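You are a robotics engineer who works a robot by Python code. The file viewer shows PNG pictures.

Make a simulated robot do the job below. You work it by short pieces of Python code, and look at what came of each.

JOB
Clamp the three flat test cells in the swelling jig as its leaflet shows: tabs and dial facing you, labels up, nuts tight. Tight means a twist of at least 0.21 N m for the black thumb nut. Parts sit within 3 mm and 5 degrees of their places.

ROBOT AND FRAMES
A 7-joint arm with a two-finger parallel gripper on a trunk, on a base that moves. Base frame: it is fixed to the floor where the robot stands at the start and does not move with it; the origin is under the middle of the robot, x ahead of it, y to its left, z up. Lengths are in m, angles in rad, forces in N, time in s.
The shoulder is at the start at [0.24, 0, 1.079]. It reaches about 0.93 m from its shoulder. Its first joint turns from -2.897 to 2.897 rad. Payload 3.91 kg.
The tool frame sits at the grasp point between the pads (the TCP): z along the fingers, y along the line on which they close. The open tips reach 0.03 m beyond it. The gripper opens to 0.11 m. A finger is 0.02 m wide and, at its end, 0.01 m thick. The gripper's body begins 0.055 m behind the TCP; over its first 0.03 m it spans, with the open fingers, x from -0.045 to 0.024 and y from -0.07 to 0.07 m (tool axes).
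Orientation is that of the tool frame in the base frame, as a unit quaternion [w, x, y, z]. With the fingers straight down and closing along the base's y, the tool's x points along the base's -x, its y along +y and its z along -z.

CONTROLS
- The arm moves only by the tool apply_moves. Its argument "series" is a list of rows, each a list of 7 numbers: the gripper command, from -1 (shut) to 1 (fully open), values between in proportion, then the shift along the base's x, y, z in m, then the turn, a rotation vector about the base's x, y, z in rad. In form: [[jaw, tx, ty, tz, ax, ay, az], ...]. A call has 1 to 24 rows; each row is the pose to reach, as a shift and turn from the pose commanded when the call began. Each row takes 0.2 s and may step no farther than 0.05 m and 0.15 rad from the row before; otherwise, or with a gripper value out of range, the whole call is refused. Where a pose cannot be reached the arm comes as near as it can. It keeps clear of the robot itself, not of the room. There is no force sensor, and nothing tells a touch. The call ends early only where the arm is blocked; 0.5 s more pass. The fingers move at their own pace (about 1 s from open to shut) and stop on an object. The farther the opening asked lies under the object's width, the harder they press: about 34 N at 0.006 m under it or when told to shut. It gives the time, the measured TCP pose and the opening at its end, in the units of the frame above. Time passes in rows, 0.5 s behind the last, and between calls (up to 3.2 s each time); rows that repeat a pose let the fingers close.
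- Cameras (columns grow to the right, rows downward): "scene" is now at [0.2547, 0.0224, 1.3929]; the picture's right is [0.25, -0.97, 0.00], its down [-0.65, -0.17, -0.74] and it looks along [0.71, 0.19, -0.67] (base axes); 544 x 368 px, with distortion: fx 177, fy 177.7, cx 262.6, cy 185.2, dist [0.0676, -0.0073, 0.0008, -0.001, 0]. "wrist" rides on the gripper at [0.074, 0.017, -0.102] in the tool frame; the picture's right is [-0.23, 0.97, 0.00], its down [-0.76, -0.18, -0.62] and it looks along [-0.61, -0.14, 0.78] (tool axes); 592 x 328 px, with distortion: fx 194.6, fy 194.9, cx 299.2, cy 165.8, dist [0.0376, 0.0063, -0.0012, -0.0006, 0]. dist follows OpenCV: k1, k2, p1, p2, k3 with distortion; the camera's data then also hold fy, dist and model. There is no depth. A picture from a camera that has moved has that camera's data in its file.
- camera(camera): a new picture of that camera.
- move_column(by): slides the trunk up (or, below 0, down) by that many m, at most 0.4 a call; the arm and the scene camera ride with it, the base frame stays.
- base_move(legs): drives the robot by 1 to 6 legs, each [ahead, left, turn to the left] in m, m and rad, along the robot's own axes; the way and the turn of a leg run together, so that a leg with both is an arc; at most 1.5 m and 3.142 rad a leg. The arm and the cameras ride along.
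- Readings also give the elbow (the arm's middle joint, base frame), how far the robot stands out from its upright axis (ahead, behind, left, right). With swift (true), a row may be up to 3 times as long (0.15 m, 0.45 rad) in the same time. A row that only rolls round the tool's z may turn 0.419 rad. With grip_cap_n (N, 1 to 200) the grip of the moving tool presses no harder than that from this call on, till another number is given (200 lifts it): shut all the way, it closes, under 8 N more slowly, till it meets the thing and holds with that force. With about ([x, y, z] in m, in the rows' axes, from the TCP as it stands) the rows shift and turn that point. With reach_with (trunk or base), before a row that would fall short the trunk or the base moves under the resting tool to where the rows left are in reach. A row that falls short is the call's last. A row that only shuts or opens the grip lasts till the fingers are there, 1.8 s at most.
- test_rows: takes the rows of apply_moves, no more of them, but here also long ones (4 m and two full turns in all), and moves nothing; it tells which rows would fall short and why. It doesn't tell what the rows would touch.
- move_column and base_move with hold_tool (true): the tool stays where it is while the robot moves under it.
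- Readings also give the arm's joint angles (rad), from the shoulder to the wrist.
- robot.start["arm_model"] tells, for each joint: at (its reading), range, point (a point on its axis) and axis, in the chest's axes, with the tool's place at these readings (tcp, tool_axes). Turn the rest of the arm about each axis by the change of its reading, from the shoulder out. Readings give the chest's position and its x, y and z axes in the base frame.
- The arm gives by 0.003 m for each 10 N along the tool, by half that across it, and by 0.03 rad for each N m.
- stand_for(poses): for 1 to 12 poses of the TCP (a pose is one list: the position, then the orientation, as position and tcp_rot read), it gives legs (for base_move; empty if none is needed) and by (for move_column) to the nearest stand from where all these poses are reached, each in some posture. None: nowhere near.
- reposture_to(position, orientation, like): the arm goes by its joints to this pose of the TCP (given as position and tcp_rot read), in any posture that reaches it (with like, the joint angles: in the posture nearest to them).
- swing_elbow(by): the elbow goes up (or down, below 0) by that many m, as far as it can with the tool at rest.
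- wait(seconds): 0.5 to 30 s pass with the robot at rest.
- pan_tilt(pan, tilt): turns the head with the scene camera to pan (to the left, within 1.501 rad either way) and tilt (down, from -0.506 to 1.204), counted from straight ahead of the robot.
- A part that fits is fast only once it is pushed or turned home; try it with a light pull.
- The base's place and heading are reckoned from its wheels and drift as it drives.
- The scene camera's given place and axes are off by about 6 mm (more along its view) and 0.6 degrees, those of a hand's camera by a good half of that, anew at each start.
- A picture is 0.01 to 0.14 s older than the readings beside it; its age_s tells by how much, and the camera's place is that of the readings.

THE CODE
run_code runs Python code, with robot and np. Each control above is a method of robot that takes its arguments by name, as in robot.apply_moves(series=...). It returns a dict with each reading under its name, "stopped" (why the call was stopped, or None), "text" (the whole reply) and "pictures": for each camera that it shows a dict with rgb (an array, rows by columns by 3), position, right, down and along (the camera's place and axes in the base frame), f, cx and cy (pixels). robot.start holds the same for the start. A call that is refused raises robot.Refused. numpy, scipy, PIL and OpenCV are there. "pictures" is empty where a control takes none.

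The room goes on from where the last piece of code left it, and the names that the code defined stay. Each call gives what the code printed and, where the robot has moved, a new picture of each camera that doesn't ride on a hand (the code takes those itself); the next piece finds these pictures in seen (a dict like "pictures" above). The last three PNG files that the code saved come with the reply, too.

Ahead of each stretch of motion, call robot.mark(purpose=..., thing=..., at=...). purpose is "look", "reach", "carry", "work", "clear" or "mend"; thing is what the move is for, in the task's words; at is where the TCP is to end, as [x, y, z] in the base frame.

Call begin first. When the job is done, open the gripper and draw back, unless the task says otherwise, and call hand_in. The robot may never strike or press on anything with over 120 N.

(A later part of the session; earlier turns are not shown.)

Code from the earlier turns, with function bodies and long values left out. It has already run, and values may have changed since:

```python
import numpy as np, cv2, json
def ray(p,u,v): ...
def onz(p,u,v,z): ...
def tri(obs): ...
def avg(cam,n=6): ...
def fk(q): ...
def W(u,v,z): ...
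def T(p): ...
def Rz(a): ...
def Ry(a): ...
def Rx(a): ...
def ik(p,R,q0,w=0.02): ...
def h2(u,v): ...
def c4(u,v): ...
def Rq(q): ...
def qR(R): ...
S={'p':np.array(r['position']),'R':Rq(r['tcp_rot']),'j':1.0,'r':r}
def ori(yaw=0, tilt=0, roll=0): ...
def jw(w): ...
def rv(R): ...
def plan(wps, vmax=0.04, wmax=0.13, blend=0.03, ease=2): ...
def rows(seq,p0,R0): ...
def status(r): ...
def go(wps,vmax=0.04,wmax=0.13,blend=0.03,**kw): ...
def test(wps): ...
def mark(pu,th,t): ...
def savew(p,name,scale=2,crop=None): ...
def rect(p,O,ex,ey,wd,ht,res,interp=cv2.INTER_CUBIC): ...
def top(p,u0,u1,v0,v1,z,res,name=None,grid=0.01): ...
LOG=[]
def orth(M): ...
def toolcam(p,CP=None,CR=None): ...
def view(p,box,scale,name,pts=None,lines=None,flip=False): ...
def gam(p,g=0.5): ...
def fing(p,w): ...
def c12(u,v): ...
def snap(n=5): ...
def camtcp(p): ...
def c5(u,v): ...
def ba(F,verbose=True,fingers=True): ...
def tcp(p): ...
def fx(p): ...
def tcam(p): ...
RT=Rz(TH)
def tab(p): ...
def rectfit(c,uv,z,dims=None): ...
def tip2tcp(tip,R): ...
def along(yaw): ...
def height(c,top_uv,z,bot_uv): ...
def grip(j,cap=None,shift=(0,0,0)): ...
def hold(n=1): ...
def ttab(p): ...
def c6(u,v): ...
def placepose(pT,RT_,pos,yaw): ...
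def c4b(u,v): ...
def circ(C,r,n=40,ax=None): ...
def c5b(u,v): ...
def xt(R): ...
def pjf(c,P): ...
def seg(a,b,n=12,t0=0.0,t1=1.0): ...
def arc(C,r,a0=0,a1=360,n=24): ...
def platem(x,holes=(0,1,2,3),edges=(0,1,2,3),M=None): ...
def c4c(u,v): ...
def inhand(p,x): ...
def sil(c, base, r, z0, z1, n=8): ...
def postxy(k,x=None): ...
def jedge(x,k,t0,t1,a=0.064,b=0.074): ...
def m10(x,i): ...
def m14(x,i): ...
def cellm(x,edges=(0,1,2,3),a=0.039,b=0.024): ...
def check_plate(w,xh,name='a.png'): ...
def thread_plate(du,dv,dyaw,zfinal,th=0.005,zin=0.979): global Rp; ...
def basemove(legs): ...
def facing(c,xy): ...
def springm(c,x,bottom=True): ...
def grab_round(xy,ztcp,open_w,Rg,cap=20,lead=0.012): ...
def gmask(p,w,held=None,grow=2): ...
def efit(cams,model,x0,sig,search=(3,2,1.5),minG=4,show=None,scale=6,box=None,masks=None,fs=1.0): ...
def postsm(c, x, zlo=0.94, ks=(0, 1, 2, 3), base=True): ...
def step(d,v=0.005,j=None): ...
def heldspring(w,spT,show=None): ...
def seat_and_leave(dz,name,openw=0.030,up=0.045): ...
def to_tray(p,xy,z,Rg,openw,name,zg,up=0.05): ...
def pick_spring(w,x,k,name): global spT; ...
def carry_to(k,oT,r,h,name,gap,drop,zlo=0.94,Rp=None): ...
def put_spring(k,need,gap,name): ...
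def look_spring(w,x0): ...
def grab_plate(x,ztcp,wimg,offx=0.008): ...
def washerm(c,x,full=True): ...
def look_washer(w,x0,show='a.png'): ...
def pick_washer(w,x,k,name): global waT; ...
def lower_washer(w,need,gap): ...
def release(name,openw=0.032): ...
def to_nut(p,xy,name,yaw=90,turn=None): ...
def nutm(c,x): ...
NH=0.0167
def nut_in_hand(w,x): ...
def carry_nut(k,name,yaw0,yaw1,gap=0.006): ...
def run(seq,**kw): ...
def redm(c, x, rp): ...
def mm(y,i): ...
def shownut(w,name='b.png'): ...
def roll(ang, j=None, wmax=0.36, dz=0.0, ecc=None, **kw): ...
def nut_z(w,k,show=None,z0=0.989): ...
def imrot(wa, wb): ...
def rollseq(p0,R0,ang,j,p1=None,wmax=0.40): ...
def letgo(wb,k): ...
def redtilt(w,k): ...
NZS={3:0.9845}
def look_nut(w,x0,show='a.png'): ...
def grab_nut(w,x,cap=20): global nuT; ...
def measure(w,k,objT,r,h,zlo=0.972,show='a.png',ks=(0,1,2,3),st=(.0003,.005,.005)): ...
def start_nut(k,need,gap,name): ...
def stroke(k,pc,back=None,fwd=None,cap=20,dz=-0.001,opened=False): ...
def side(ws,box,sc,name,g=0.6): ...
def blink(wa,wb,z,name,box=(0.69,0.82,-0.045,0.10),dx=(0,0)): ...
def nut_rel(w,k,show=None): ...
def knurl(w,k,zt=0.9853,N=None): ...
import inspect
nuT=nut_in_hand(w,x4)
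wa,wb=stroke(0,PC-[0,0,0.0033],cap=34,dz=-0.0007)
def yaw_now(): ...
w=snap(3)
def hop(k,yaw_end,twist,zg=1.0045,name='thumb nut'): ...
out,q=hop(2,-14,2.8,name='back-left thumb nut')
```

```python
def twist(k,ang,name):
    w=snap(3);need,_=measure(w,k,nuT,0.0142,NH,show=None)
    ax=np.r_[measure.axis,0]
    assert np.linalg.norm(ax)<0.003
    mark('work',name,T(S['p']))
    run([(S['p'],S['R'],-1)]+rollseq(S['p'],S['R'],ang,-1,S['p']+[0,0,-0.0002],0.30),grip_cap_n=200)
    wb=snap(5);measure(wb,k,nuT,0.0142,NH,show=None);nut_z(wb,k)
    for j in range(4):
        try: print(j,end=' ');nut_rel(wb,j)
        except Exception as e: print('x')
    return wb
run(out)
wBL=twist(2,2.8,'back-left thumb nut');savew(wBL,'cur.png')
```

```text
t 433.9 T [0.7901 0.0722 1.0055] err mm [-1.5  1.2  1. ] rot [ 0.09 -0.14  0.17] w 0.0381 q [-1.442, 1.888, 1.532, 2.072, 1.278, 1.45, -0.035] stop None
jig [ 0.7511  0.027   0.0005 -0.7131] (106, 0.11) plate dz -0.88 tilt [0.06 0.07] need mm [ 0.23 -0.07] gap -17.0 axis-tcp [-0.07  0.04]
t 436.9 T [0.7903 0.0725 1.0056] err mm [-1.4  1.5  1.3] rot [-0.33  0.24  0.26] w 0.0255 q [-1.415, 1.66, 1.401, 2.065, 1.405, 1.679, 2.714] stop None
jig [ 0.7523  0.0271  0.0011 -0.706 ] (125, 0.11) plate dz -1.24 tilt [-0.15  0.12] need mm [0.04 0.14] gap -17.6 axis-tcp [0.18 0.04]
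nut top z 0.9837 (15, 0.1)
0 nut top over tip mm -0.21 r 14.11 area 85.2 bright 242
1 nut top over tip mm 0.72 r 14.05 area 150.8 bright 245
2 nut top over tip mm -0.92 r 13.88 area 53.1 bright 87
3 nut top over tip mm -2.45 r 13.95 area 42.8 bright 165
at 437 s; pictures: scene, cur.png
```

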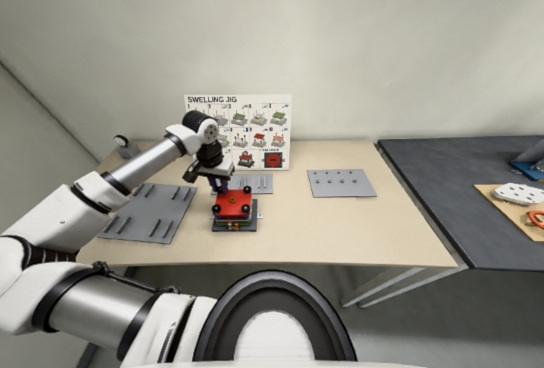

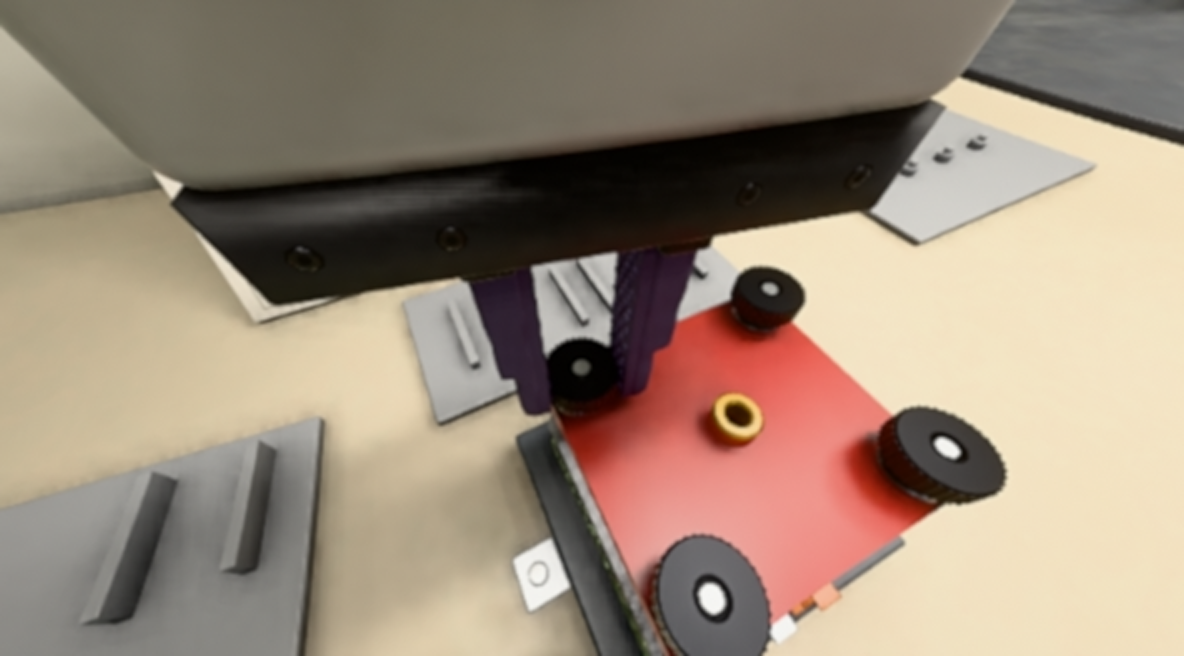

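```python
print(type(LOG),len(LOG))
L=LOG if isinstance(LOG,list) else list(LOG.values())
print(L[-1].keys())
for i in range(len(L)-32,len(L)):
    w_=L[i];t,R=ttab(w_);k=int(np.argmin([np.linalg.norm(postxy(j)[:2]-t[:2]) for j in range(4)]))
    if np.linalg.norm(postxy(k)[:2]-t[:2])>0.005: continue
    yw=np.degrees(np.arctan2(-R[1,0],-R[0,0]))
    print(i,k,round(yw),round(w_['w'],4),np.round(t[2],4),end=' ')
    try: nut_rel(w_,k)
    except Exception as e: print('x')
```

```text
<class 'list'> 165
dict_keys(['position', 'right', 'down', 'along', 'f', 'cx', 'cy', 'fy', 'dist', 'model', 'age_s', 'rgb', 'tp', 'tR', 'w', 'q', 'cmd', 'cR', 'chest', 'chR'])
134 2 -62 0.0254 1.027 nut top over tip mm 12.16 r 13.85 area 67.2 bright 198
135 2 -62 0.0254 1.0099 nut top over tip mm 4.98 r 13.97 area 41.4 bright 200
136 2 -14 0.0254 1.0088 nut top over tip mm 4.93 r 13.93 area 41.0 bright 5
137 2 -62 0.0254 1.009 nut top over tip mm 4.5 r 13.96 area 46.7 bright 209
138 2 -15 0.0254 1.007 nut top over tip mm 3.19 r 13.93 area 44.8 bright 11
139 2 -62 0.0254 1.0072 nut top over tip mm 3.43 r 13.89 area 51.5 bright 229
140 2 -15 0.0254 1.0065 nut top over tip mm 2.13 r 13.91 area 52.8 bright 34
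141 2 -62 0.0254 1.0062 nut top over tip mm 2.22 r 13.91 area 55.0 bright 243
142 2 -15 0.0253 1.005 nut top over tip mm 0.47 r 13.9 area 54.4 bright 59
143 2 -62 0.0253 1.0051 nut top over tip mm 0.98 r 13.89 area 54.1 bright 252
144 2 -14 0.0253 1.0045 nut top over tip mm -0.64 r 13.89 area 52.9 bright 86
145 2 -15 0.036 1.0029 nut top over tip mm -0.78 r 13.69 area 54.5 bright 100
146 2 -15 0.036 1.0029 nut top over tip mm -0.8 r 13.69 area 54.5 bright 97
151 0 -79 0.0262 1.0271 nut top over tip mm -8.54 r 13.99 area 59.7 bright 51
152 0 -79 0.0261 1.0108 nut top over tip mm 5.24 r 13.95 area 36.0 bright 144
153 0 -32 0.0251 1.0086 nut top over tip mm 3.34 r 13.94 area 30.8 bright 54
154 0 -79 0.0252 1.0076 nut top over tip mm 4.18 r 13.95 area 45.1 bright 166
155 0 -32 0.0252 1.0068 nut top over tip mm 1.58 r 13.94 area 31.4 bright 58
156 0 -79 0.0252 1.0073 nut top over tip mm 3.31 r 13.9 area 50.2 bright 218
157 0 -32 0.0252 1.0065 nut top over tip mm 0.59 r 13.9 area 37.0 bright 89
158 0 -79 0.0252 1.0065 nut top over tip mm 1.98 r 13.92 area 53.0 bright 243
159 0 -31 0.0252 1.005 nut top over tip mm -0.19 r 13.91 area 47.7 bright 90
160 0 -79 0.025 1.0043 nut top over tip mm 0.61 r 13.9 area 53.3 bright 241
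161 0 -31 0.025 1.0042 nut top over tip mm -0.78 r 13.89 area 51.3 bright 82
162 0 -31 0.025 1.0042 nut top over tip mm -0.77 r 13.89 area 51.1 bright 83
163 2 147 0.0381 1.0049 nut top over tip mm -0.65 r 13.86 area 54.2 bright 80
164 2 -14 0.0255 1.005 nut top over tip mm -0.92 r 13.88 area 53.1 bright 87
at 437 s; pictures: none, as the robot has not moved
```

```python
for i in range(95,len(L)):
    w_=L[i];t,R=ttab(w_);k=int(np.argmin([np.linalg.norm(postxy(j)[:2]-t[:2]) for j in range(4)]))
    if np.linalg.norm(postxy(k)[:2]-t[:2])>0.005: continue
    yw=np.degrees(np.arctan2(-R[1,0],-R[0,0]))
    e=np.degrees(rv(w_['tR']@w_['cR'].T))
    print(i,k,round(yw),round(w_['w'],4),np.round(t[2],4),'q7',w_['q'][6],'rot err',np.round(e,2),'dz',round((w_['tp'][2]-w_['cmd'][2])*1e3,1))
```

```text
95 3 -77 0.0266 1.0099 q7 -2.672 rot err [-0.22  0.29 -0.07] dz 0.7
96 3 -77 0.0266 1.0099 q7 -2.672 rot err [-0.16  0.38 -0.07] dz 3.7
97 3 -18 0.0254 1.0068 q7 2.534 rot err [-0.23  0.02 -0.19] dz 0.4
98 3 -18 0.0365 1.0057 q7 2.536 rot err [-0.23  0.02 -0.3 ] dz -1.4
99 3 -77 0.0268 1.0074 q7 -2.653 rot err [-0.03  0.16 -0.17] dz -0.3
100 3 -18 0.0268 1.0067 q7 2.525 rot err [-0.11  0.12 -0.07] dz 0.2
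101 3 -18 0.0362 1.0064 q7 2.525 rot err [-0.11  0.12 -0.3 ] dz -0.4
102 3 -77 0.027 1.0068 q7 -2.662 rot err [ 0.25  0.38 -0.23] dz -0.4
103 3 -18 0.0255 1.0064 q7 2.534 rot err [-0.45  0.15 -0.3 ] dz 0.1
104 3 -18 0.0361 1.0059 q7 2.531 rot err [-0.33  0.25  0.04] dz 0.2
105 3 -77 0.027 1.0043 q7 -2.655 rot err [-0.16  0.38 -0.07] dz -0.8
106 3 -18 0.0269 1.0036 q7 2.531 rot err [-0.32  0.37 -0.19] dz -0.9
107 3 -18 0.0356 1.0042 q7 2.531 rot err [-0.32  0.37 -0.19] dz -0.5
108 3 -77 0.0271 1.0043 q7 -2.648 rot err [ 0.13  0.19 -0.17] dz -0.4
109 3 -18 0.0251 1.0038 q7 2.527 rot err [ 0.02  0.23 -0.07] dz 0.4
110 3 -18 0.0362 1.0031 q7 2.527 rot err [ 0.02  0.23 -0.19] dz -1.0
113 1 -63 0.0257 1.0281 q7 -2.672 rot err [0.1  0.2  0.01] dz 0.2
114 1 -63 0.0255 1.0107 q7 -2.686 rot err [0.26 0.51 0.01] dz 2.0
115 1 -15 0.0255 1.0102 q7 2.704 rot err [-0.11  0.12 -0.08] dz 1.3
116 1 -15 0.0362 1.0069 q7 2.702 rot err [-0.22  0.13 -0.2 ] dz -1.5
117 1 -63 0.0254 1.0078 q7 -2.686 rot err [0.21 0.15 0.27] dz 0.2
118 1 -16 0.0254 1.0062 q7 2.714 rot err [-0.22  0.24 -0.55] dz -0.7
119 1 -63 0.0254 1.007 q7 -2.684 rot err [-0.05  0.15  0.16] dz -0.9
120 1 -16 0.0253 1.006 q7 2.7 rot err [ 0.01  0.23 -0.31] dz -0.4
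121 1 -15 0.0362 1.0064 q7 2.691 rot err [ 0.01  0.23 -0.08] dz 0.5
122 1 -63 0.0252 1.0055 q7 -2.672 rot err [0.   0.26 0.01] dz -1.2
123 1 -15 0.0254 1.0054 q7 2.695 rot err [0.01 0.23 0.15] dz 0.3
124 1 -15 0.0366 1.0055 q7 2.693 rot err [ 0.01  0.11 -0.08] dz 0.7
125 1 -63 0.0257 1.0052 q7 -2.684 rot err [-0.15 -0.05  0.27] dz -0.1
126 1 -16 0.0255 1.0046 q7 2.704 rot err [ 0.02  0.34 -0.55] dz -0.2
127 1 -15 0.0362 1.004 q7 2.698 rot err [-0.1   0.23  0.03] dz -0.2
128 1 -63 0.0254 1.0035 q7 -2.674 rot err [-0.15  0.21  0.16] dz -0.6
129 1 -16 0.0254 1.0039 q7 2.705 rot err [-0.1   0.23 -0.2 ] dz 0.0
130 1 -16 0.0253 1.0039 q7 2.702 rot err [-0.1   0.23 -0.08] dz 0.0
131 1 -15 0.0363 1.0036 q7 2.702 rot err [-0.1   0.23 -0.08] dz 0.0
134 2 -62 0.0254 1.027 q7 -2.67 rot err [ 0.1   0.21 -0.12] dz 0.1
135 2 -62 0.0254 1.0099 q7 -2.679 rot err [ 0.1   0.21 -0.12] dz 1.5
136 2 -14 0.0254 1.0088 q7 2.71 rot err [0.12 0.22 0.18] dz 1.6
137 2 -62 0.0254 1.009 q7 -2.669 rot err [0.31 0.1  0.14] dz 0.5
138 2 -15 0.0254 1.007 q7 2.724 rot err [ 0.    0.   -0.17] dz -0.2
139 2 -62 0.0254 1.0072 q7 -2.674 rot err [-0.1   0.31  0.19] dz -0.2
140 2 -15 0.0254 1.0065 q7 2.728 rot err [-0.34  0.13 -0.4 ] dz 0.0
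141 2 -62 0.0254 1.0062 q7 -2.663 rot err [0.2  0.15 0.04] dz -1.0
142 2 -15 0.0253 1.005 q7 2.721 rot err [-0.11  0.   -0.28] dz 0.1
143 2 -62 0.0253 1.0051 q7 -2.663 rot err [-0.    0.26 -0.12] dz 0.7
144 2 -14 0.0253 1.0045 q7 2.714 rot err [-0.22  0.12  0.06] dz 0.8
145 2 -15 0.036 1.0029 q7 2.716 rot err [-0.22  0.24 -0.28] dz -1.5
146 2 -15 0.036 1.0029 q7 2.716 rot err [-0.22  0.24 -0.28] dz -1.5
151 0 -79 0.0262 1.0271 q7 -2.695 rot err [0.36 0.31 0.02] dz -0.7
152 0 -79 0.0261 1.0108 q7 -2.704 rot err [0.45 0.25 0.02] dz 2.4
153 0 -32 0.0251 1.0086 q7 2.684 rot err [ 0.06  0.34 -0.39] dz 0.6
154 0 -79 0.0252 1.0076 q7 -2.684 rot err [0.13 0.19 0.02] dz -0.3
155 0 -32 0.0252 1.0068 q7 2.684 rot err [-0.34  0.06 -0.39] dz -0.2
156 0 -79 0.0252 1.0073 q7 -2.697 rot err [-0.03  0.16  0.02] dz 0.9
157 0 -32 0.0252 1.0065 q7 2.679 rot err [ 0.02  0.11 -0.39] dz 0.4
158 0 -79 0.0252 1.0065 q7 -2.69 rot err [0.07 0.09 0.18] dz 0.1
159 0 -31 0.0252 1.005 q7 2.684 rot err [-0.18  0.27 -0.25] dz 0.1
160 0 -79 0.025 1.0043 q7 -2.695 rot err [ 0.16  0.03 -0.14] dz -0.3
161 0 -31 0.025 1.0042 q7 2.677 rot err [-0.07  0.25  0.09] dz 0.4
162 0 -31 0.025 1.0042 q7 2.677 rot err [-0.07  0.25  0.09] dz 0.4
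163 2 147 0.0381 1.0049 q7 -0.035 rot err [ 0.09 -0.14  0.17] dz 1.0
164 2 -14 0.0255 1.005 q7 2.714 rot err [-0.33  0.24  0.26] dz 1.3
at 437 s; pictures: none, as the robot has not moved
```

```python
from PIL import Image
def crop(w,box=(278,120,324,166),s=9,g=0.5):
    a=w['rgb'][box[1]:box[3],box[0]:box[2]].astype(np.float32)/255
    a=cv2.resize(a,None,fx=s,fy=s,interpolation=cv2.INTER_CUBIC).clip(0,1)**g
    return (a*255).astype(np.uint8)
ims=[crop(L[i]) for i in (142,144,164)];ims2=[crop(L[i]) for i in (157,159,161)];ims3=[crop(L[i]) for i in (126,130,109)]
Image.fromarray(np.vstack([np.hstack(ims),np.hstack(ims2),np.hstack(ims3)])).save('a.png')
```

```text
at 437 s; pictures: a.png
```

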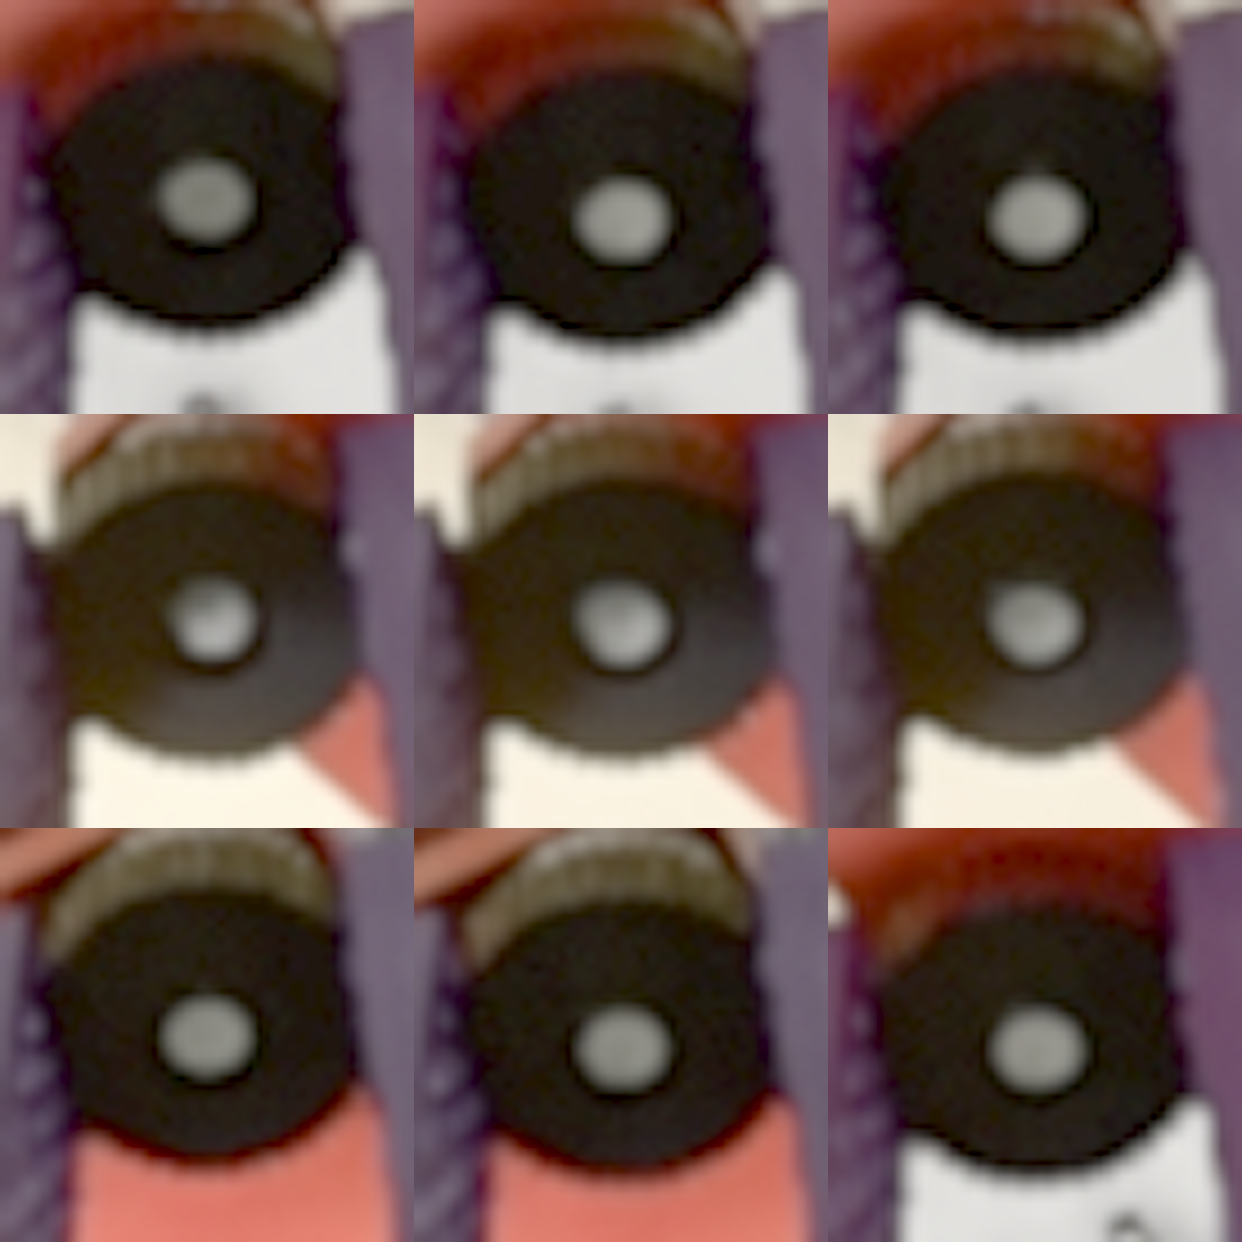

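```python
from scipy import ndimage as ndi, optimize as opt
def lin(w):
    return w['rgb'].astype(float).mean(2)
def gauge(w,pr=True):
    g=lin(w);c=tab(w);t,R=ttab(w)
    # centre of the bright tip
    sub=g[134:154,291:311];m=np.clip(sub-np.percentile(sub,40),0,None);m=np.where(m>0.5*m.max(),m,0)
    yy,xx=np.mgrid[134:154,291:311];cu=(m*xx).sum()/m.sum();cv_=(m*yy).sum()/m.sum()
    def edges(r0,r1,angs,sign,cen):
        P=[]
        for a in np.radians(angs):
            rr=np.arange(r0,r1,0.05);d=np.array([np.sin(a),np.cos(a)])
            pr_=ndi.map_coordinates(g,[cen[1]+rr*d[1],cen[0]+rr*d[0]],order=3)
            gr=sign*np.gradient(ndi.gaussian_filter1d(pr_,4));i=np.argmax(gr)
            lo=max(i-24,0);hi=min(i+25,len(rr));ww=np.clip(gr[lo:hi],0,None)**2
            P.append(np.array(cen)+d*(ww@rr[lo:hi])/ww.sum())
        return np.array(P)
    Pt=edges(2,8,np.arange(-75,76,5),-1,(cu,cv_));Pr=edges(9,20,np.arange(-28,29,2),1,(cu,cv_))
    def plane(P,z): return np.array([onz(c,u,v,z)[:2] for u,v in P])
    A=plane(Pt,0.985);f=lambda x:np.linalg.norm(A-x[:2],axis=1)-0.0040
    ct=opt.least_squares(f,A.mean(0)*0+t[:2],x_scale=1e-3).x
    def h(z):
        B=plane(Pr,z);return (np.linalg.norm(B-ct,axis=1)-0.0139).mean()
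    z=opt.brentq(h,0.97,1.0)
    if pr: print('nut top over tip (edge gauge) mm',round((z-0.985)*1e3,2))
    return (z-0.985)*1e3
for i in [99,100,102,103,104,105,106,107,108,109,110,114,117,118,119,120,121,122,123,124,125,126,127,128,129,130,131,135,137,139,140,141,142,143,144,145,146,163,164,152,154,155,156,157,158,159,160,161,162]:
    w_=L[i];t,R=ttab(w_);k=int(np.argmin([np.linalg.norm(postxy(j)[:2]-t[:2]) for j in range(4)]))
    yw=np.degrees(np.arctan2(-R[1,0],-R[0,0]))
    try: print(i,k,round(yw),round(w_['w'],3),round(gauge(w_,False),2))
    except Exception as e: print(i,'x',e)
```

```text
99 3 -77 0.027 4.9
100 3 -18 0.027 4.56
102 3 -77 0.027 3.65
103 3 -18 0.025 3.27
104 3 -18 0.036 3.13
105 3 -77 0.027 2.52
106 3 -18 0.027 1.66
107 3 -18 0.036 1.55
108 3 -77 0.027 1.65
109 3 -18 0.025 0.67
110 3 -18 0.036 0.52
114 1 -63 0.025 5.92
117 1 -63 0.025 5.11
118 1 -16 0.025 4.38
119 1 -63 0.025 3.8
120 1 -16 0.025 2.94
121 1 -15 0.036 2.92
122 1 -63 0.025 2.81
123 1 -15 0.025 1.65
124 1 -15 0.037 1.52
125 1 -63 0.026 1.66
126 1 -16 0.025 0.96
127 1 -15 0.036 0.77
128 1 -63 0.025 1.08
129 1 -16 0.025 0.81
130 1 -16 0.025 0.86
131 1 -15 0.036 0.79
135 2 -62 0.025 5.82
137 2 -62 0.025 5.01
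139 2 -62 0.025 3.89
140 2 -15 0.025 2.76
141 2 -62 0.025 2.78
142 2 -15 0.025 1.44
143 2 -62 0.025 1.8
144 2 -14 0.025 0.46
145 2 -15 0.036 0.22
146 2 -15 0.036 0.22
163 2 147 0.038 0.35
164 2 -14 0.025 0.12
152 0 -79 0.026 5.96
154 0 -79 0.025 4.75
155 0 -32 0.025 3.66
156 0 -79 0.025 3.71
157 0 -32 0.025 2.49
158 0 -79 0.025 2.54
159 0 -31 0.025 1.24
160 0 -79 0.025 1.35
161 0 -31 0.025 0.71
162 0 -31 0.025 0.72
at 437 s; pictures: none, as the robot has not moved
```

```python
def knurl(w,k,zs=np.linspace(0.9775,0.9835,7),span=60,cen=None):
    c=tab(w);t,R=ttab(w);b=postxy(k)[:2] if cen is None else cen
    f0=facing(c,np.r_[b,0]);A=np.arange(-span,span+0.01,0.5)
    out=[]
    for z in zs:
        a=np.radians(f0+A);P=np.c_[b[0]+0.0138*np.cos(a),b[1]+0.0138*np.sin(a),np.full(len(a),z)]
        uv=pjf(c,P);out.append([ndi.map_coordinates(w['rgb'][...,ch].astype(float),[uv[:,1],uv[:,0]],order=3) for ch in range(3)])
    return A,np.array(out).transpose(0,2,1),f0
def spec(A,K):
    s=np.log(K.mean(2)+6).mean(0);s=s-ndi.gaussian_filter1d(s,12);wn=np.hanning(len(s))
    ns=np.arange(20,70);return ns,np.array([np.sum(s*wn*np.exp(-1j*n*np.radians(A)))/wn.sum()*2 for n in ns]),s
wq=snap(10)
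import matplotlib
ims=[]
for w_,k in [(wq,1),(wq,0),(wq,2),(L[159],0),(L[161],0),(L[126],1),(L[130],1)]:
    A,K,f0=knurl(w_,k);ns,F,s=spec(A,K);i=np.argmax(abs(F));print(k,ns[i],round(abs(F[i]),3),np.round(np.degrees(np.angle(F[i]))), np.round(abs(F[i-2:i+3]),3))
    ims.append(cv2.resize(((K/255).clip(0,1)**0.45*255).astype(np.uint8),(964,70),interpolation=cv2.INTER_CUBIC))
Image.fromarray(np.vstack(ims)).save('a.png')
```

```text
Traceback (most recent call last):
  File "code123", line 13, in <module>
    import matplotlib
ModuleNotFoundError: No module named 'matplotlib'
at 437 s; pictures: none, as the robot has not moved
```

```python
ims=[]
for w_,k in [(wq,1),(wq,0),(wq,2),(L[159],0),(L[161],0),(L[126],1),(L[130],1)]:
    A,K,f0=knurl(w_,k);ns,F,s=spec(A,K);i=np.argmax(abs(F));print(k,ns[i],round(abs(F[i]),3),np.round(np.degrees(np.angle(F[i]))), np.round(abs(F[::2]),3))
    ims.append(cv2.resize(((K/255).clip(0,1)**0.45*255).astype(np.uint8),(964,70),interpolation=cv2.INTER_CUBIC))
Image.fromarray(np.vstack(ims)).save('a.png')
```

```text
1 34 0.113 -151.0 [0.062 0.054 0.071 0.053 0.072 0.055 0.082 0.113 0.054 0.051 0.055 0.037 0.028 0.01  0.035 0.048 0.047 0.036 0.017 0.015 0.021 0.02  0.026 0.029
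 0.024]
0 32 0.047 -11.0 [0.004 0.006 0.005 0.005 0.013 0.037 0.047 0.024 0.011 0.021 0.01  0.004 0.005 0.004 0.002 0.    0.    0.001 0.001 0.    0.001 0.001 0.001 0.002
 0.002]
2 27 0.038 -1.0 [0.006 0.008 0.025 0.037 0.034 0.018 0.006 0.006 0.013 0.013 0.006 0.006 0.009 0.006 0.002 0.001 0.003 0.003 0.003 0.002 0.    0.001 0.002 0.002
 0.001]
0 33 0.031 -145.0 [0.016 0.006 0.023 0.018 0.004 0.022 0.03  0.031 0.027 0.018 0.01  0.007 0.006 0.005 0.002 0.001 0.001 0.001 0.001 0.001 0.001 0.001 0.001 0.001
 0.001]
0 32 0.052 7.0 [0.024 0.019 0.014 0.018 0.027 0.043 0.052 0.046 0.035 0.026 0.016 0.008 0.006 0.007 0.007 0.004 0.001 0.001 0.001 0.001 0.001 0.001 0.001 0.001
 0.001]
1 32 0.041 56.0 [0.034 0.034 0.03  0.023 0.021 0.032 0.041 0.034 0.017 0.013 0.016 0.018 0.018 0.015 0.01  0.006 0.004 0.003 0.002 0.002 0.001 0.001 0.002 0.002
 0.001]
1 32 0.044 87.0 [0.036 0.029 0.025 0.02  0.021 0.033 0.044 0.038 0.02  0.012 0.01  0.007 0.005 0.004 0.007 0.009 0.007 0.004 0.004 0.005 0.005 0.003 0.003 0.003
 0.002]
at 437 s; pictures: a.png
```

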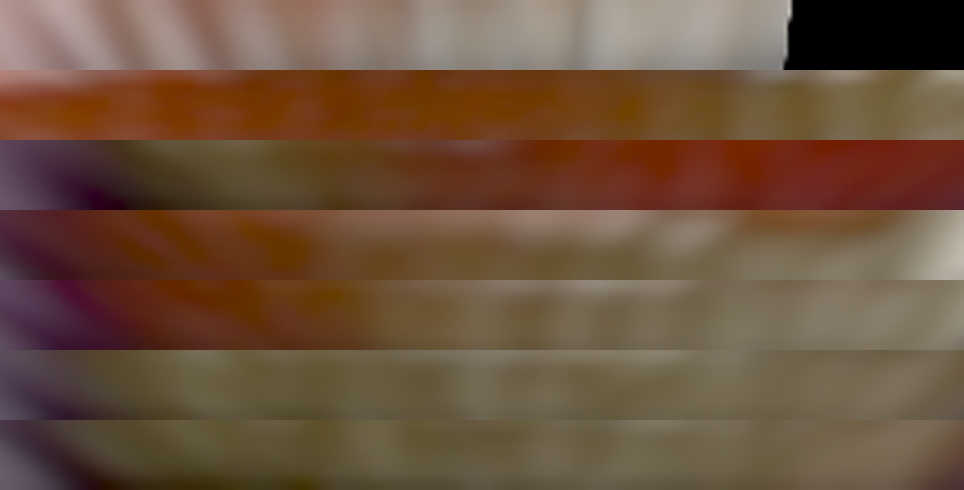

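```python
out,q=hop(1,-15,3.0,name='front-left thumb nut');print(len(out))
run(out)
wFL=twist(1,3.0,'front-left thumb nut');gauge(L[-2]);gauge(wFL);savew(wFL,'cur.png')
```

```text
23
t 442.4 T [0.7155 0.0717 1.0049] err mm [-0.1 -0.3  0.4] rot [-0.13 -0.1  -0.05] w 0.0384 q [-1.648, 1.864, 1.45, 2.295, 1.272, 1.463, -0.243] stop None
jig [ 0.7522  0.0265 -0.0005 -0.6025] (104, 0.18) plate dz -0.84 tilt [-0.18 -0.05] need mm [0.23 0.27] gap -16.7 axis-tcp [-0.02  0.25]
t 445.8 T [0.7154 0.072  1.0044] err mm [-0.3  0.   0.1] rot [-0.1   0.23 -0.34] w 0.0252 q [-1.593, 1.583, 1.33, 2.292, 1.396, 1.745, 2.697] stop None
jig [ 0.7529  0.0264  0.0004 -0.7022] (22, 0.14) plate dz -0.97 tilt [0.16 0.04] need mm [ 0.12 -0.05] gap -17.5 axis-tcp [ 0.36 -0.06]
nut top z 0.9848 (15, 0.0)
0 nut top over tip mm -1.73 r 13.96 area 38.7 bright 179
1 nut top over tip mm -0.15 r 13.9 area 50.7 bright 73
2 nut top over tip mm 6.74 r 13.9 area 151.9 bright 24
3 nut top over tip mm 7.58 r 13.9 area 92.6 bright 13
nut top over tip (edge gauge) mm 0.94
nut top over tip (edge gauge) mm 0.96
at 446 s; pictures: scene, cur.png
```

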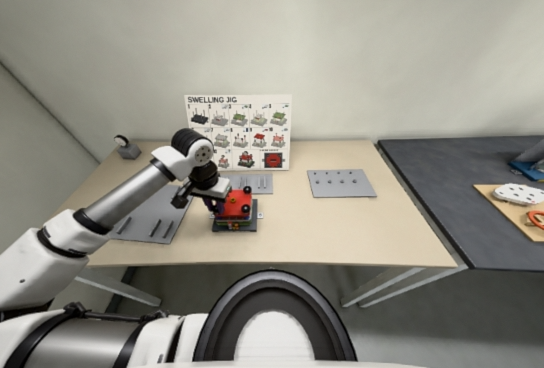

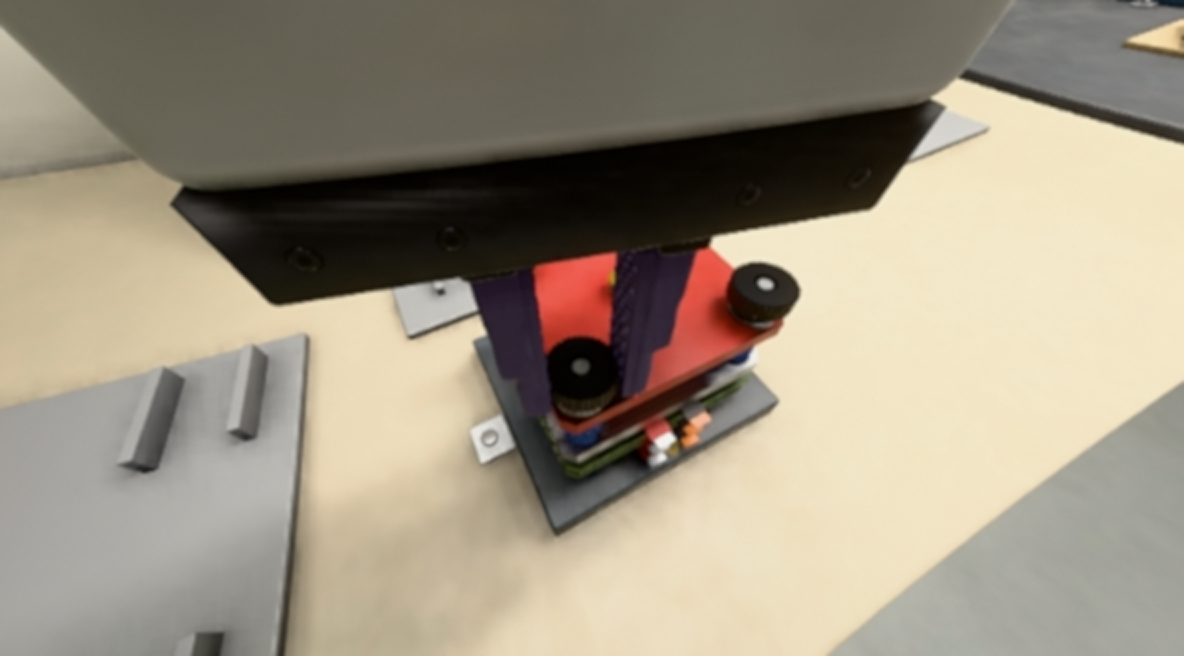

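```python
out,q=hop(3,-18,3.0,name='back-right thumb nut');print(len(out))
run(out)
wBR=twist(3,3.0,'back-right thumb nut');gauge(L[-2]);gauge(wBR);gauge(L[109]);savew(wBR,'cur.png')
```

```text
22
t 450.9 T [ 0.7892 -0.0182  1.0054] err mm [-1.3  0.8  0.9] rot [ 0.4  -0.41  0.06] w 0.0384 q [-1.274, 1.885, 1.506, 2.161, 1.283, 1.447, -0.422] stop None
jig [ 0.7516  0.0274  0.0002 -0.7425] (29, 0.15) plate dz -0.68 tilt [-0.03  0.05] need mm [0.39 0.91] gap -17.6 axis-tcp [0.34 1.07]
t 454.1 T [ 0.7895 -0.0187  1.0043] err mm [-1.   0.3  0. ] rot [-0.21  0.25 -0.22] w 0.0266 q [-1.243, 1.634, 1.379, 2.154, 1.408, 1.695, 2.532] stop None
jig [ 0.7528  0.0265 -0.0003 -0.8338] (108, 0.1) plate dz -1.2 tilt [-0.09  0.05] need mm [ 0.33 -0.04] gap -17.3 axis-tcp [ 0.64 -0.03]
nut top z 0.9844 (16, 0.1)
0 nut top over tip mm 0.08 r 13.96 area 141.7 bright 250
1 nut top over tip mm 1.01 r 13.9 area 22.3 bright 109
2 nut top over tip mm -0.85 r 13.92 area 107.6 bright 171
3 nut top over tip mm -0.85 r 13.85 area 52.6 bright 92
nut top over tip (edge gauge) mm 0.85
nut top over tip (edge gauge) mm 0.28
nut top over tip (edge gauge) mm 0.67
at 454 s; pictures: scene, cur.png
```

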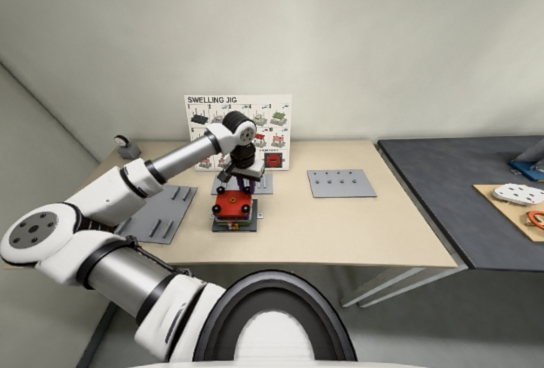

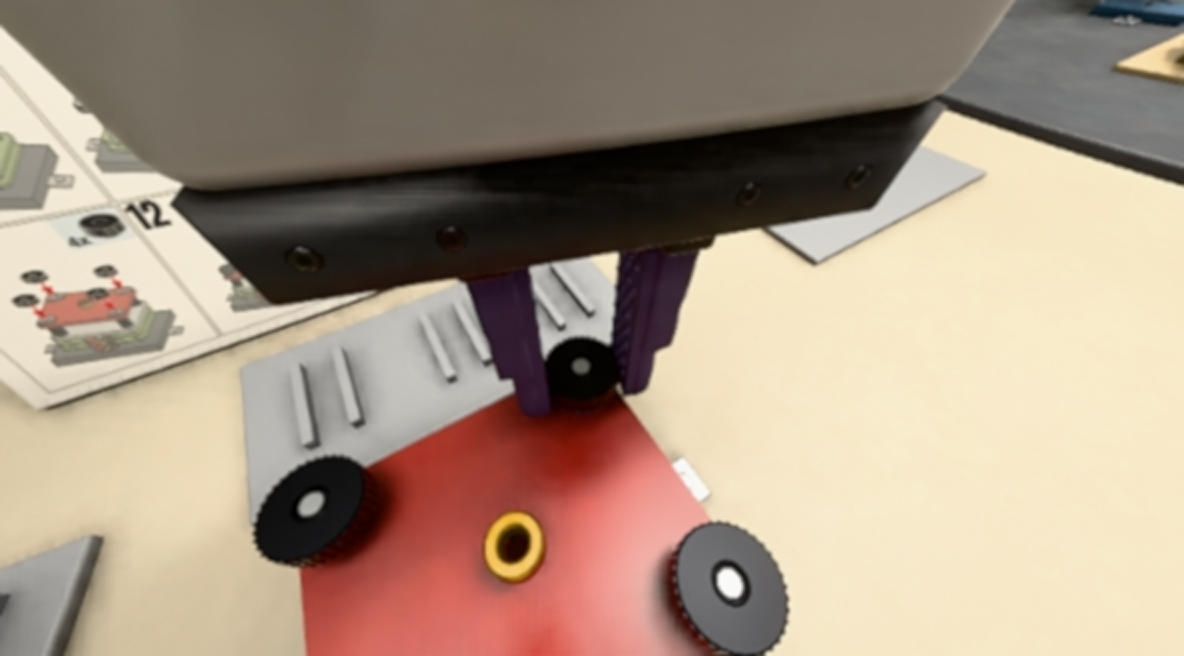

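```python
mark('work','back-right thumb nut',T(S['p']))
wa,wBR2=stroke(3,np.r_[postxy(3)[:2]+[0.0008,-0.0003],1.0042],back=3.4,fwd=3.4,cap=200,dz=-0.0001)
wBR2=snap(8)
gauge(wa);gauge(wBR2);gauge(wBR);nut_rel(wBR2,3)
Image.fromarray(np.hstack([crop(L[109]),crop(wBR),crop(wBR2)])).save('a.png')
```

```text
t 457.8 T [ 0.7901 -0.0188  1.0043] err mm [-0.6  0.2  0.1] rot [ 0.48 -0.32  0.12] w 0.0268 q [-1.272, 1.894, 1.513, 2.157, 1.278, 1.44, -0.822] stop None
jig [ 0.7517  0.0268  0.0003 -0.7308] (30, 0.11) plate dz -0.78 tilt [0.02 0.06] need mm [-0.72 -0.06] gap -17.8 axis-tcp [-0.88 -0.04]
nut top z 0.9841 (17, 0.1)
t 460.4 T [ 0.7905 -0.0185  1.0041] err mm [-0.2  0.5  0. ] rot [-0.31  0.48  0.24] w 0.0265 q [-1.236, 1.618, 1.37, 2.147, 1.412, 1.714, 2.525] stop None
jig [ 0.7526  0.0273 -0.0003 -0.8342] (109, 0.2) plate dz -1.15 tilt [-0.07 -0.27] need mm [0.1 0.1] gap -17.2 axis-tcp [0.16 0.04]
nut top z 0.9841 (15, 0.09)
nut top over tip (edge gauge) mm 0.83
nut top over tip (edge gauge) mm 0.06
nut top over tip (edge gauge) mm 0.28
nut top over tip mm -1.08 r 13.86 area 53.3 bright 92
at 460 s; pictures: scene, a.png
```

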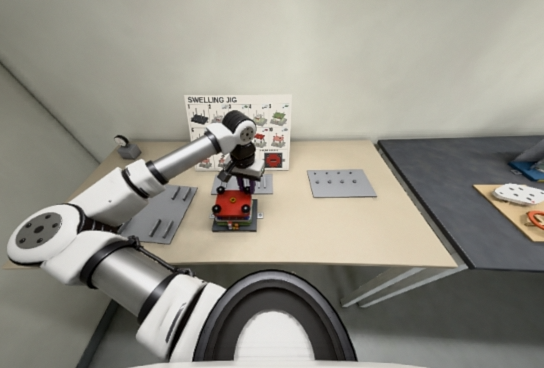

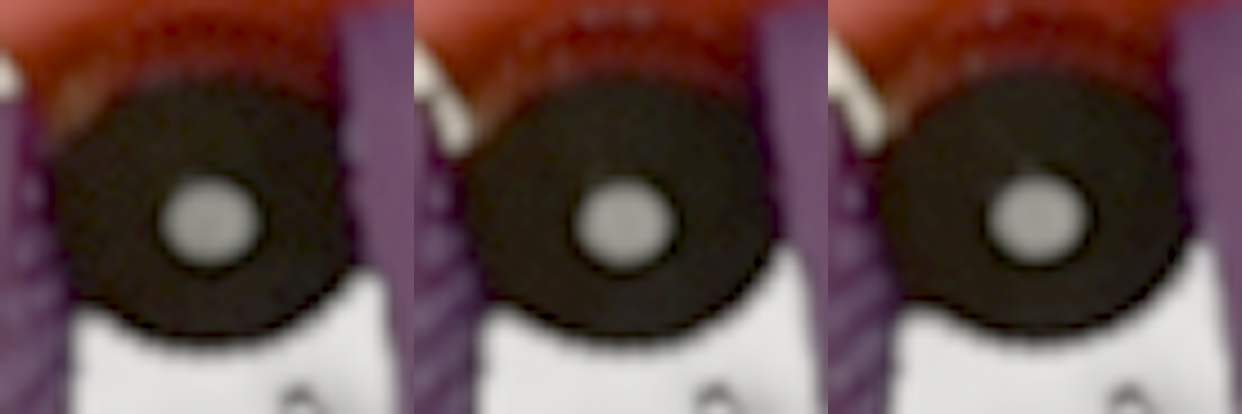

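```python
out,q=hop(2,-14,3.0,name='back-left thumb nut');print(len(out))
run(out)
wBL2=twist(2,3.0,'back-left thumb nut');print('start view');gauge(L[-2]);gauge(L[163]);print('end view');gauge(wBL2);gauge(wBL);savew(wBL2,'cur.png')
Image.fromarray(np.hstack([crop(L[144]),crop(wBL),crop(wBL2)])).save('a.png')
```

```text
23
t 465.6 T [0.7915 0.0713 1.0047] err mm [-0.1  0.3  0.2] rot [0.24 0.09 0.21] w 0.0383 q [-1.435, 1.866, 1.529, 2.072, 1.295, 1.468, -0.244] stop None
jig [ 0.7521  0.0266 -0.0001 -0.6698] (102, 0.1) plate dz -0.99 tilt [0.18 0.13] need mm [-0.25  0.25] gap -16.8 axis-tcp [-0.59  0.34]
t 468.8 T [0.7908 0.0718 1.0031] err mm [-0.9  0.8 -1.2] rot [-0.22  0.35  0.37] w 0.0255 q [-1.412, 1.642, 1.401, 2.066, 1.421, 1.688, 2.712] stop None
jig [ 0.7529  0.0274 -0.0009 -0.691 ] (123, 0.1) plate dz -1.29 tilt [0.11 0.18] need mm [ 0.3  -0.01] gap -17.4 axis-tcp [0.47 0.08]
nut top z 0.9839 (15, 0.1)
0 nut top over tip mm -0.28 r 13.88 area 84.4 bright 250
1 nut top over tip mm 0.62 r 13.84 area 148.1 bright 252
2 nut top over tip mm -1.14 r 13.86 area 53.5 bright 87
3 nut top over tip mm -2.62 r 13.71 area 41.8 bright 169
start view
nut top over tip (edge gauge) mm 0.49
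nut top over tip (edge gauge) mm 0.35
end view
nut top over tip (edge gauge) mm 0.04
nut top over tip (edge gauge) mm 0.12
at 469 s; pictures: scene, cur.png, a.png
```

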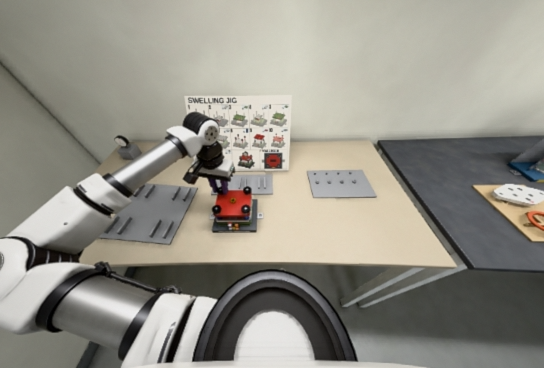

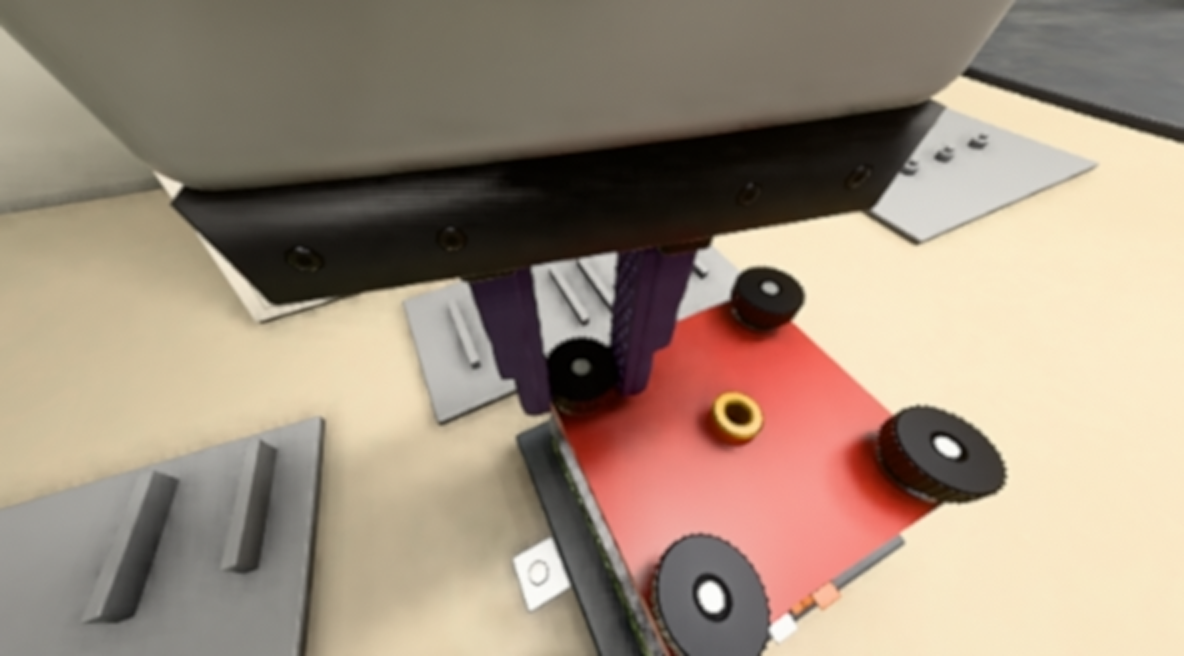

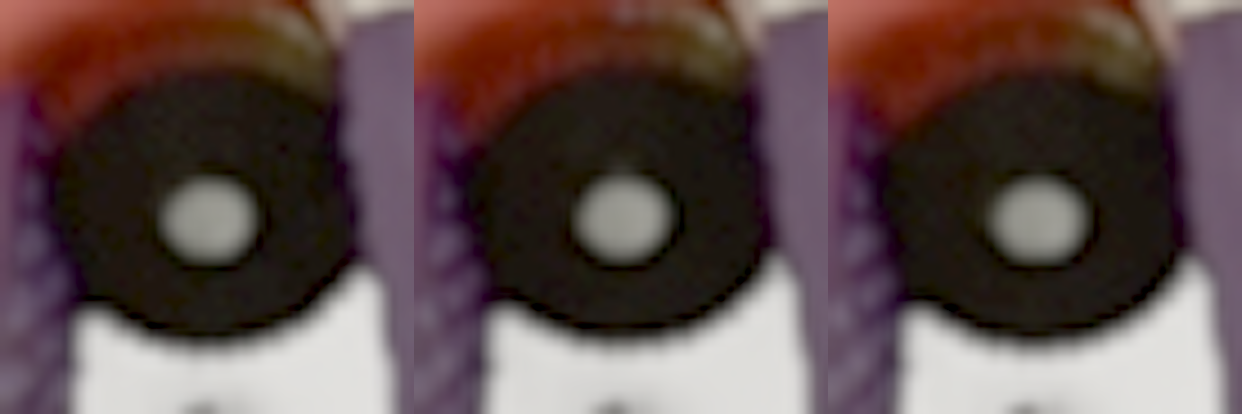

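```python
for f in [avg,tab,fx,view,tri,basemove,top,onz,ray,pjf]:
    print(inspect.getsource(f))
sc=avg('scene',12)
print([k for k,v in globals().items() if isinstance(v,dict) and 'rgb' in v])
view(sc,(100,122,160,172),16,'a.png')
```

```text
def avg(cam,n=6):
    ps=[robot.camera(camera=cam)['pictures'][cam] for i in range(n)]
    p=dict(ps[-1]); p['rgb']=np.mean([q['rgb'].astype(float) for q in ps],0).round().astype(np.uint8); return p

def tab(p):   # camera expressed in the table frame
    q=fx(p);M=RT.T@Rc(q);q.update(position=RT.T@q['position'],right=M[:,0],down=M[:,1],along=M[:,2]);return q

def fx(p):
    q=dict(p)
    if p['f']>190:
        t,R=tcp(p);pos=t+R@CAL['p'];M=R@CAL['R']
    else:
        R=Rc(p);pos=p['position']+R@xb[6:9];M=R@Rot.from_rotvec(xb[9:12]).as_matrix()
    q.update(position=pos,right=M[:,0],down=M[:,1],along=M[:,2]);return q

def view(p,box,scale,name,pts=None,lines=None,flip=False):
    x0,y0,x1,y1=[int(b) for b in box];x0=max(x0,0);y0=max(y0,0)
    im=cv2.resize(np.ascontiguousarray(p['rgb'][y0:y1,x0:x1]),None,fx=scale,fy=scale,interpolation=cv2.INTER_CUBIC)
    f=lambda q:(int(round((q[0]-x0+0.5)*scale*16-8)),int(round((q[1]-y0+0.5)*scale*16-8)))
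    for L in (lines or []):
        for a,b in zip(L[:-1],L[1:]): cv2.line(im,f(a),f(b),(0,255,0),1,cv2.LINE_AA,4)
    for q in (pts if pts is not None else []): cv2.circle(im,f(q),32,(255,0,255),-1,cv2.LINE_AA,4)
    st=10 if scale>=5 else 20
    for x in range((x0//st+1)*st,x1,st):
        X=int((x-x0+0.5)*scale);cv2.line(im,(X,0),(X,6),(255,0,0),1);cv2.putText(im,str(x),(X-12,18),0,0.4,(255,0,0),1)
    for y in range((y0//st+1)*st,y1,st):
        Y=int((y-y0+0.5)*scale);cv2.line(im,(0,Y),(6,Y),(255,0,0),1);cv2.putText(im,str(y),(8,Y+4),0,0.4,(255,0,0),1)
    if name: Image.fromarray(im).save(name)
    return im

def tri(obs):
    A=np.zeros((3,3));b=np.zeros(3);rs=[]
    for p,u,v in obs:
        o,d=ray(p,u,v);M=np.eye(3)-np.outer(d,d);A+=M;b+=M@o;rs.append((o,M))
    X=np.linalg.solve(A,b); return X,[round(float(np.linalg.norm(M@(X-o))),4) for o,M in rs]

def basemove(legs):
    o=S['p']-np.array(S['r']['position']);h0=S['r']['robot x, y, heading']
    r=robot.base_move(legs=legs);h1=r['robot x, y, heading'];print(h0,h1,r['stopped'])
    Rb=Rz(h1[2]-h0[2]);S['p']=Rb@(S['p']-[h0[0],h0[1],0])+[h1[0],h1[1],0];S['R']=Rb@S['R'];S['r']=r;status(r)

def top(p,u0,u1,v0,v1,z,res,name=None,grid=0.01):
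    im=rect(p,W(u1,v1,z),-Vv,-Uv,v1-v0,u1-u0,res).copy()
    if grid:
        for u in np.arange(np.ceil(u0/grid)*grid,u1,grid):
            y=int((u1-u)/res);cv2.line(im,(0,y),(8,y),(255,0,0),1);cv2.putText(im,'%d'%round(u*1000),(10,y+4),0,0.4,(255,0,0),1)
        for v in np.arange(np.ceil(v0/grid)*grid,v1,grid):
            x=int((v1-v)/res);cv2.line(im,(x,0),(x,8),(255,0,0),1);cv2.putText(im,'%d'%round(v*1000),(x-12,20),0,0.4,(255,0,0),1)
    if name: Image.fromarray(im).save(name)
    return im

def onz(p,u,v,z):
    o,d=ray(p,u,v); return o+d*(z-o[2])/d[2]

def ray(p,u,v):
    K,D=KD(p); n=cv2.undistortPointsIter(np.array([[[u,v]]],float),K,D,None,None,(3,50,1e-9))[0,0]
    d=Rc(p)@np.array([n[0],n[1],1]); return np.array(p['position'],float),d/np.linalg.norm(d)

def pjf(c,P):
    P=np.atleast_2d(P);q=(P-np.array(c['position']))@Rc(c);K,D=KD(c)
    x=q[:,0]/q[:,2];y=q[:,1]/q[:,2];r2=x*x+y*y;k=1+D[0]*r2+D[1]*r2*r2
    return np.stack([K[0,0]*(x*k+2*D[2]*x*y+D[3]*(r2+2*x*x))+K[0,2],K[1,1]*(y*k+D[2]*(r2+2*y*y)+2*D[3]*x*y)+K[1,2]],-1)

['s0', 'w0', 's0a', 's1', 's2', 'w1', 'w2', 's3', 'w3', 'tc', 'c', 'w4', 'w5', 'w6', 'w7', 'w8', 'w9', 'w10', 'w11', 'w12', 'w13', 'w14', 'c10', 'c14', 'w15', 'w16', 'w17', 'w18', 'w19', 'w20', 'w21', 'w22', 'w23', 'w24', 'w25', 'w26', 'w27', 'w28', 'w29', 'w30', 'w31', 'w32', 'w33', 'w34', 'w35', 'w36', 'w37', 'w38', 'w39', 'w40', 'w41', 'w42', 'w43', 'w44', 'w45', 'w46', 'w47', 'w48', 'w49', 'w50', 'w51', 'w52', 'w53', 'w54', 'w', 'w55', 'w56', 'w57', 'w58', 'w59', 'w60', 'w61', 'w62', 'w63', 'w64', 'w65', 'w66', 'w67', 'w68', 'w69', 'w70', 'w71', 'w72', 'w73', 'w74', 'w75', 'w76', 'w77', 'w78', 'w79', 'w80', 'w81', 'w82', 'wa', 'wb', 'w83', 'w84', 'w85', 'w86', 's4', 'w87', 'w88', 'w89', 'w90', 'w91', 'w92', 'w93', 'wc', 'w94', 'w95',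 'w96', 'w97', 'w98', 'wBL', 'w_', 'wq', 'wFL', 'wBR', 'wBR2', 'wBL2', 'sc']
at 469 s; pictures: a.png
```

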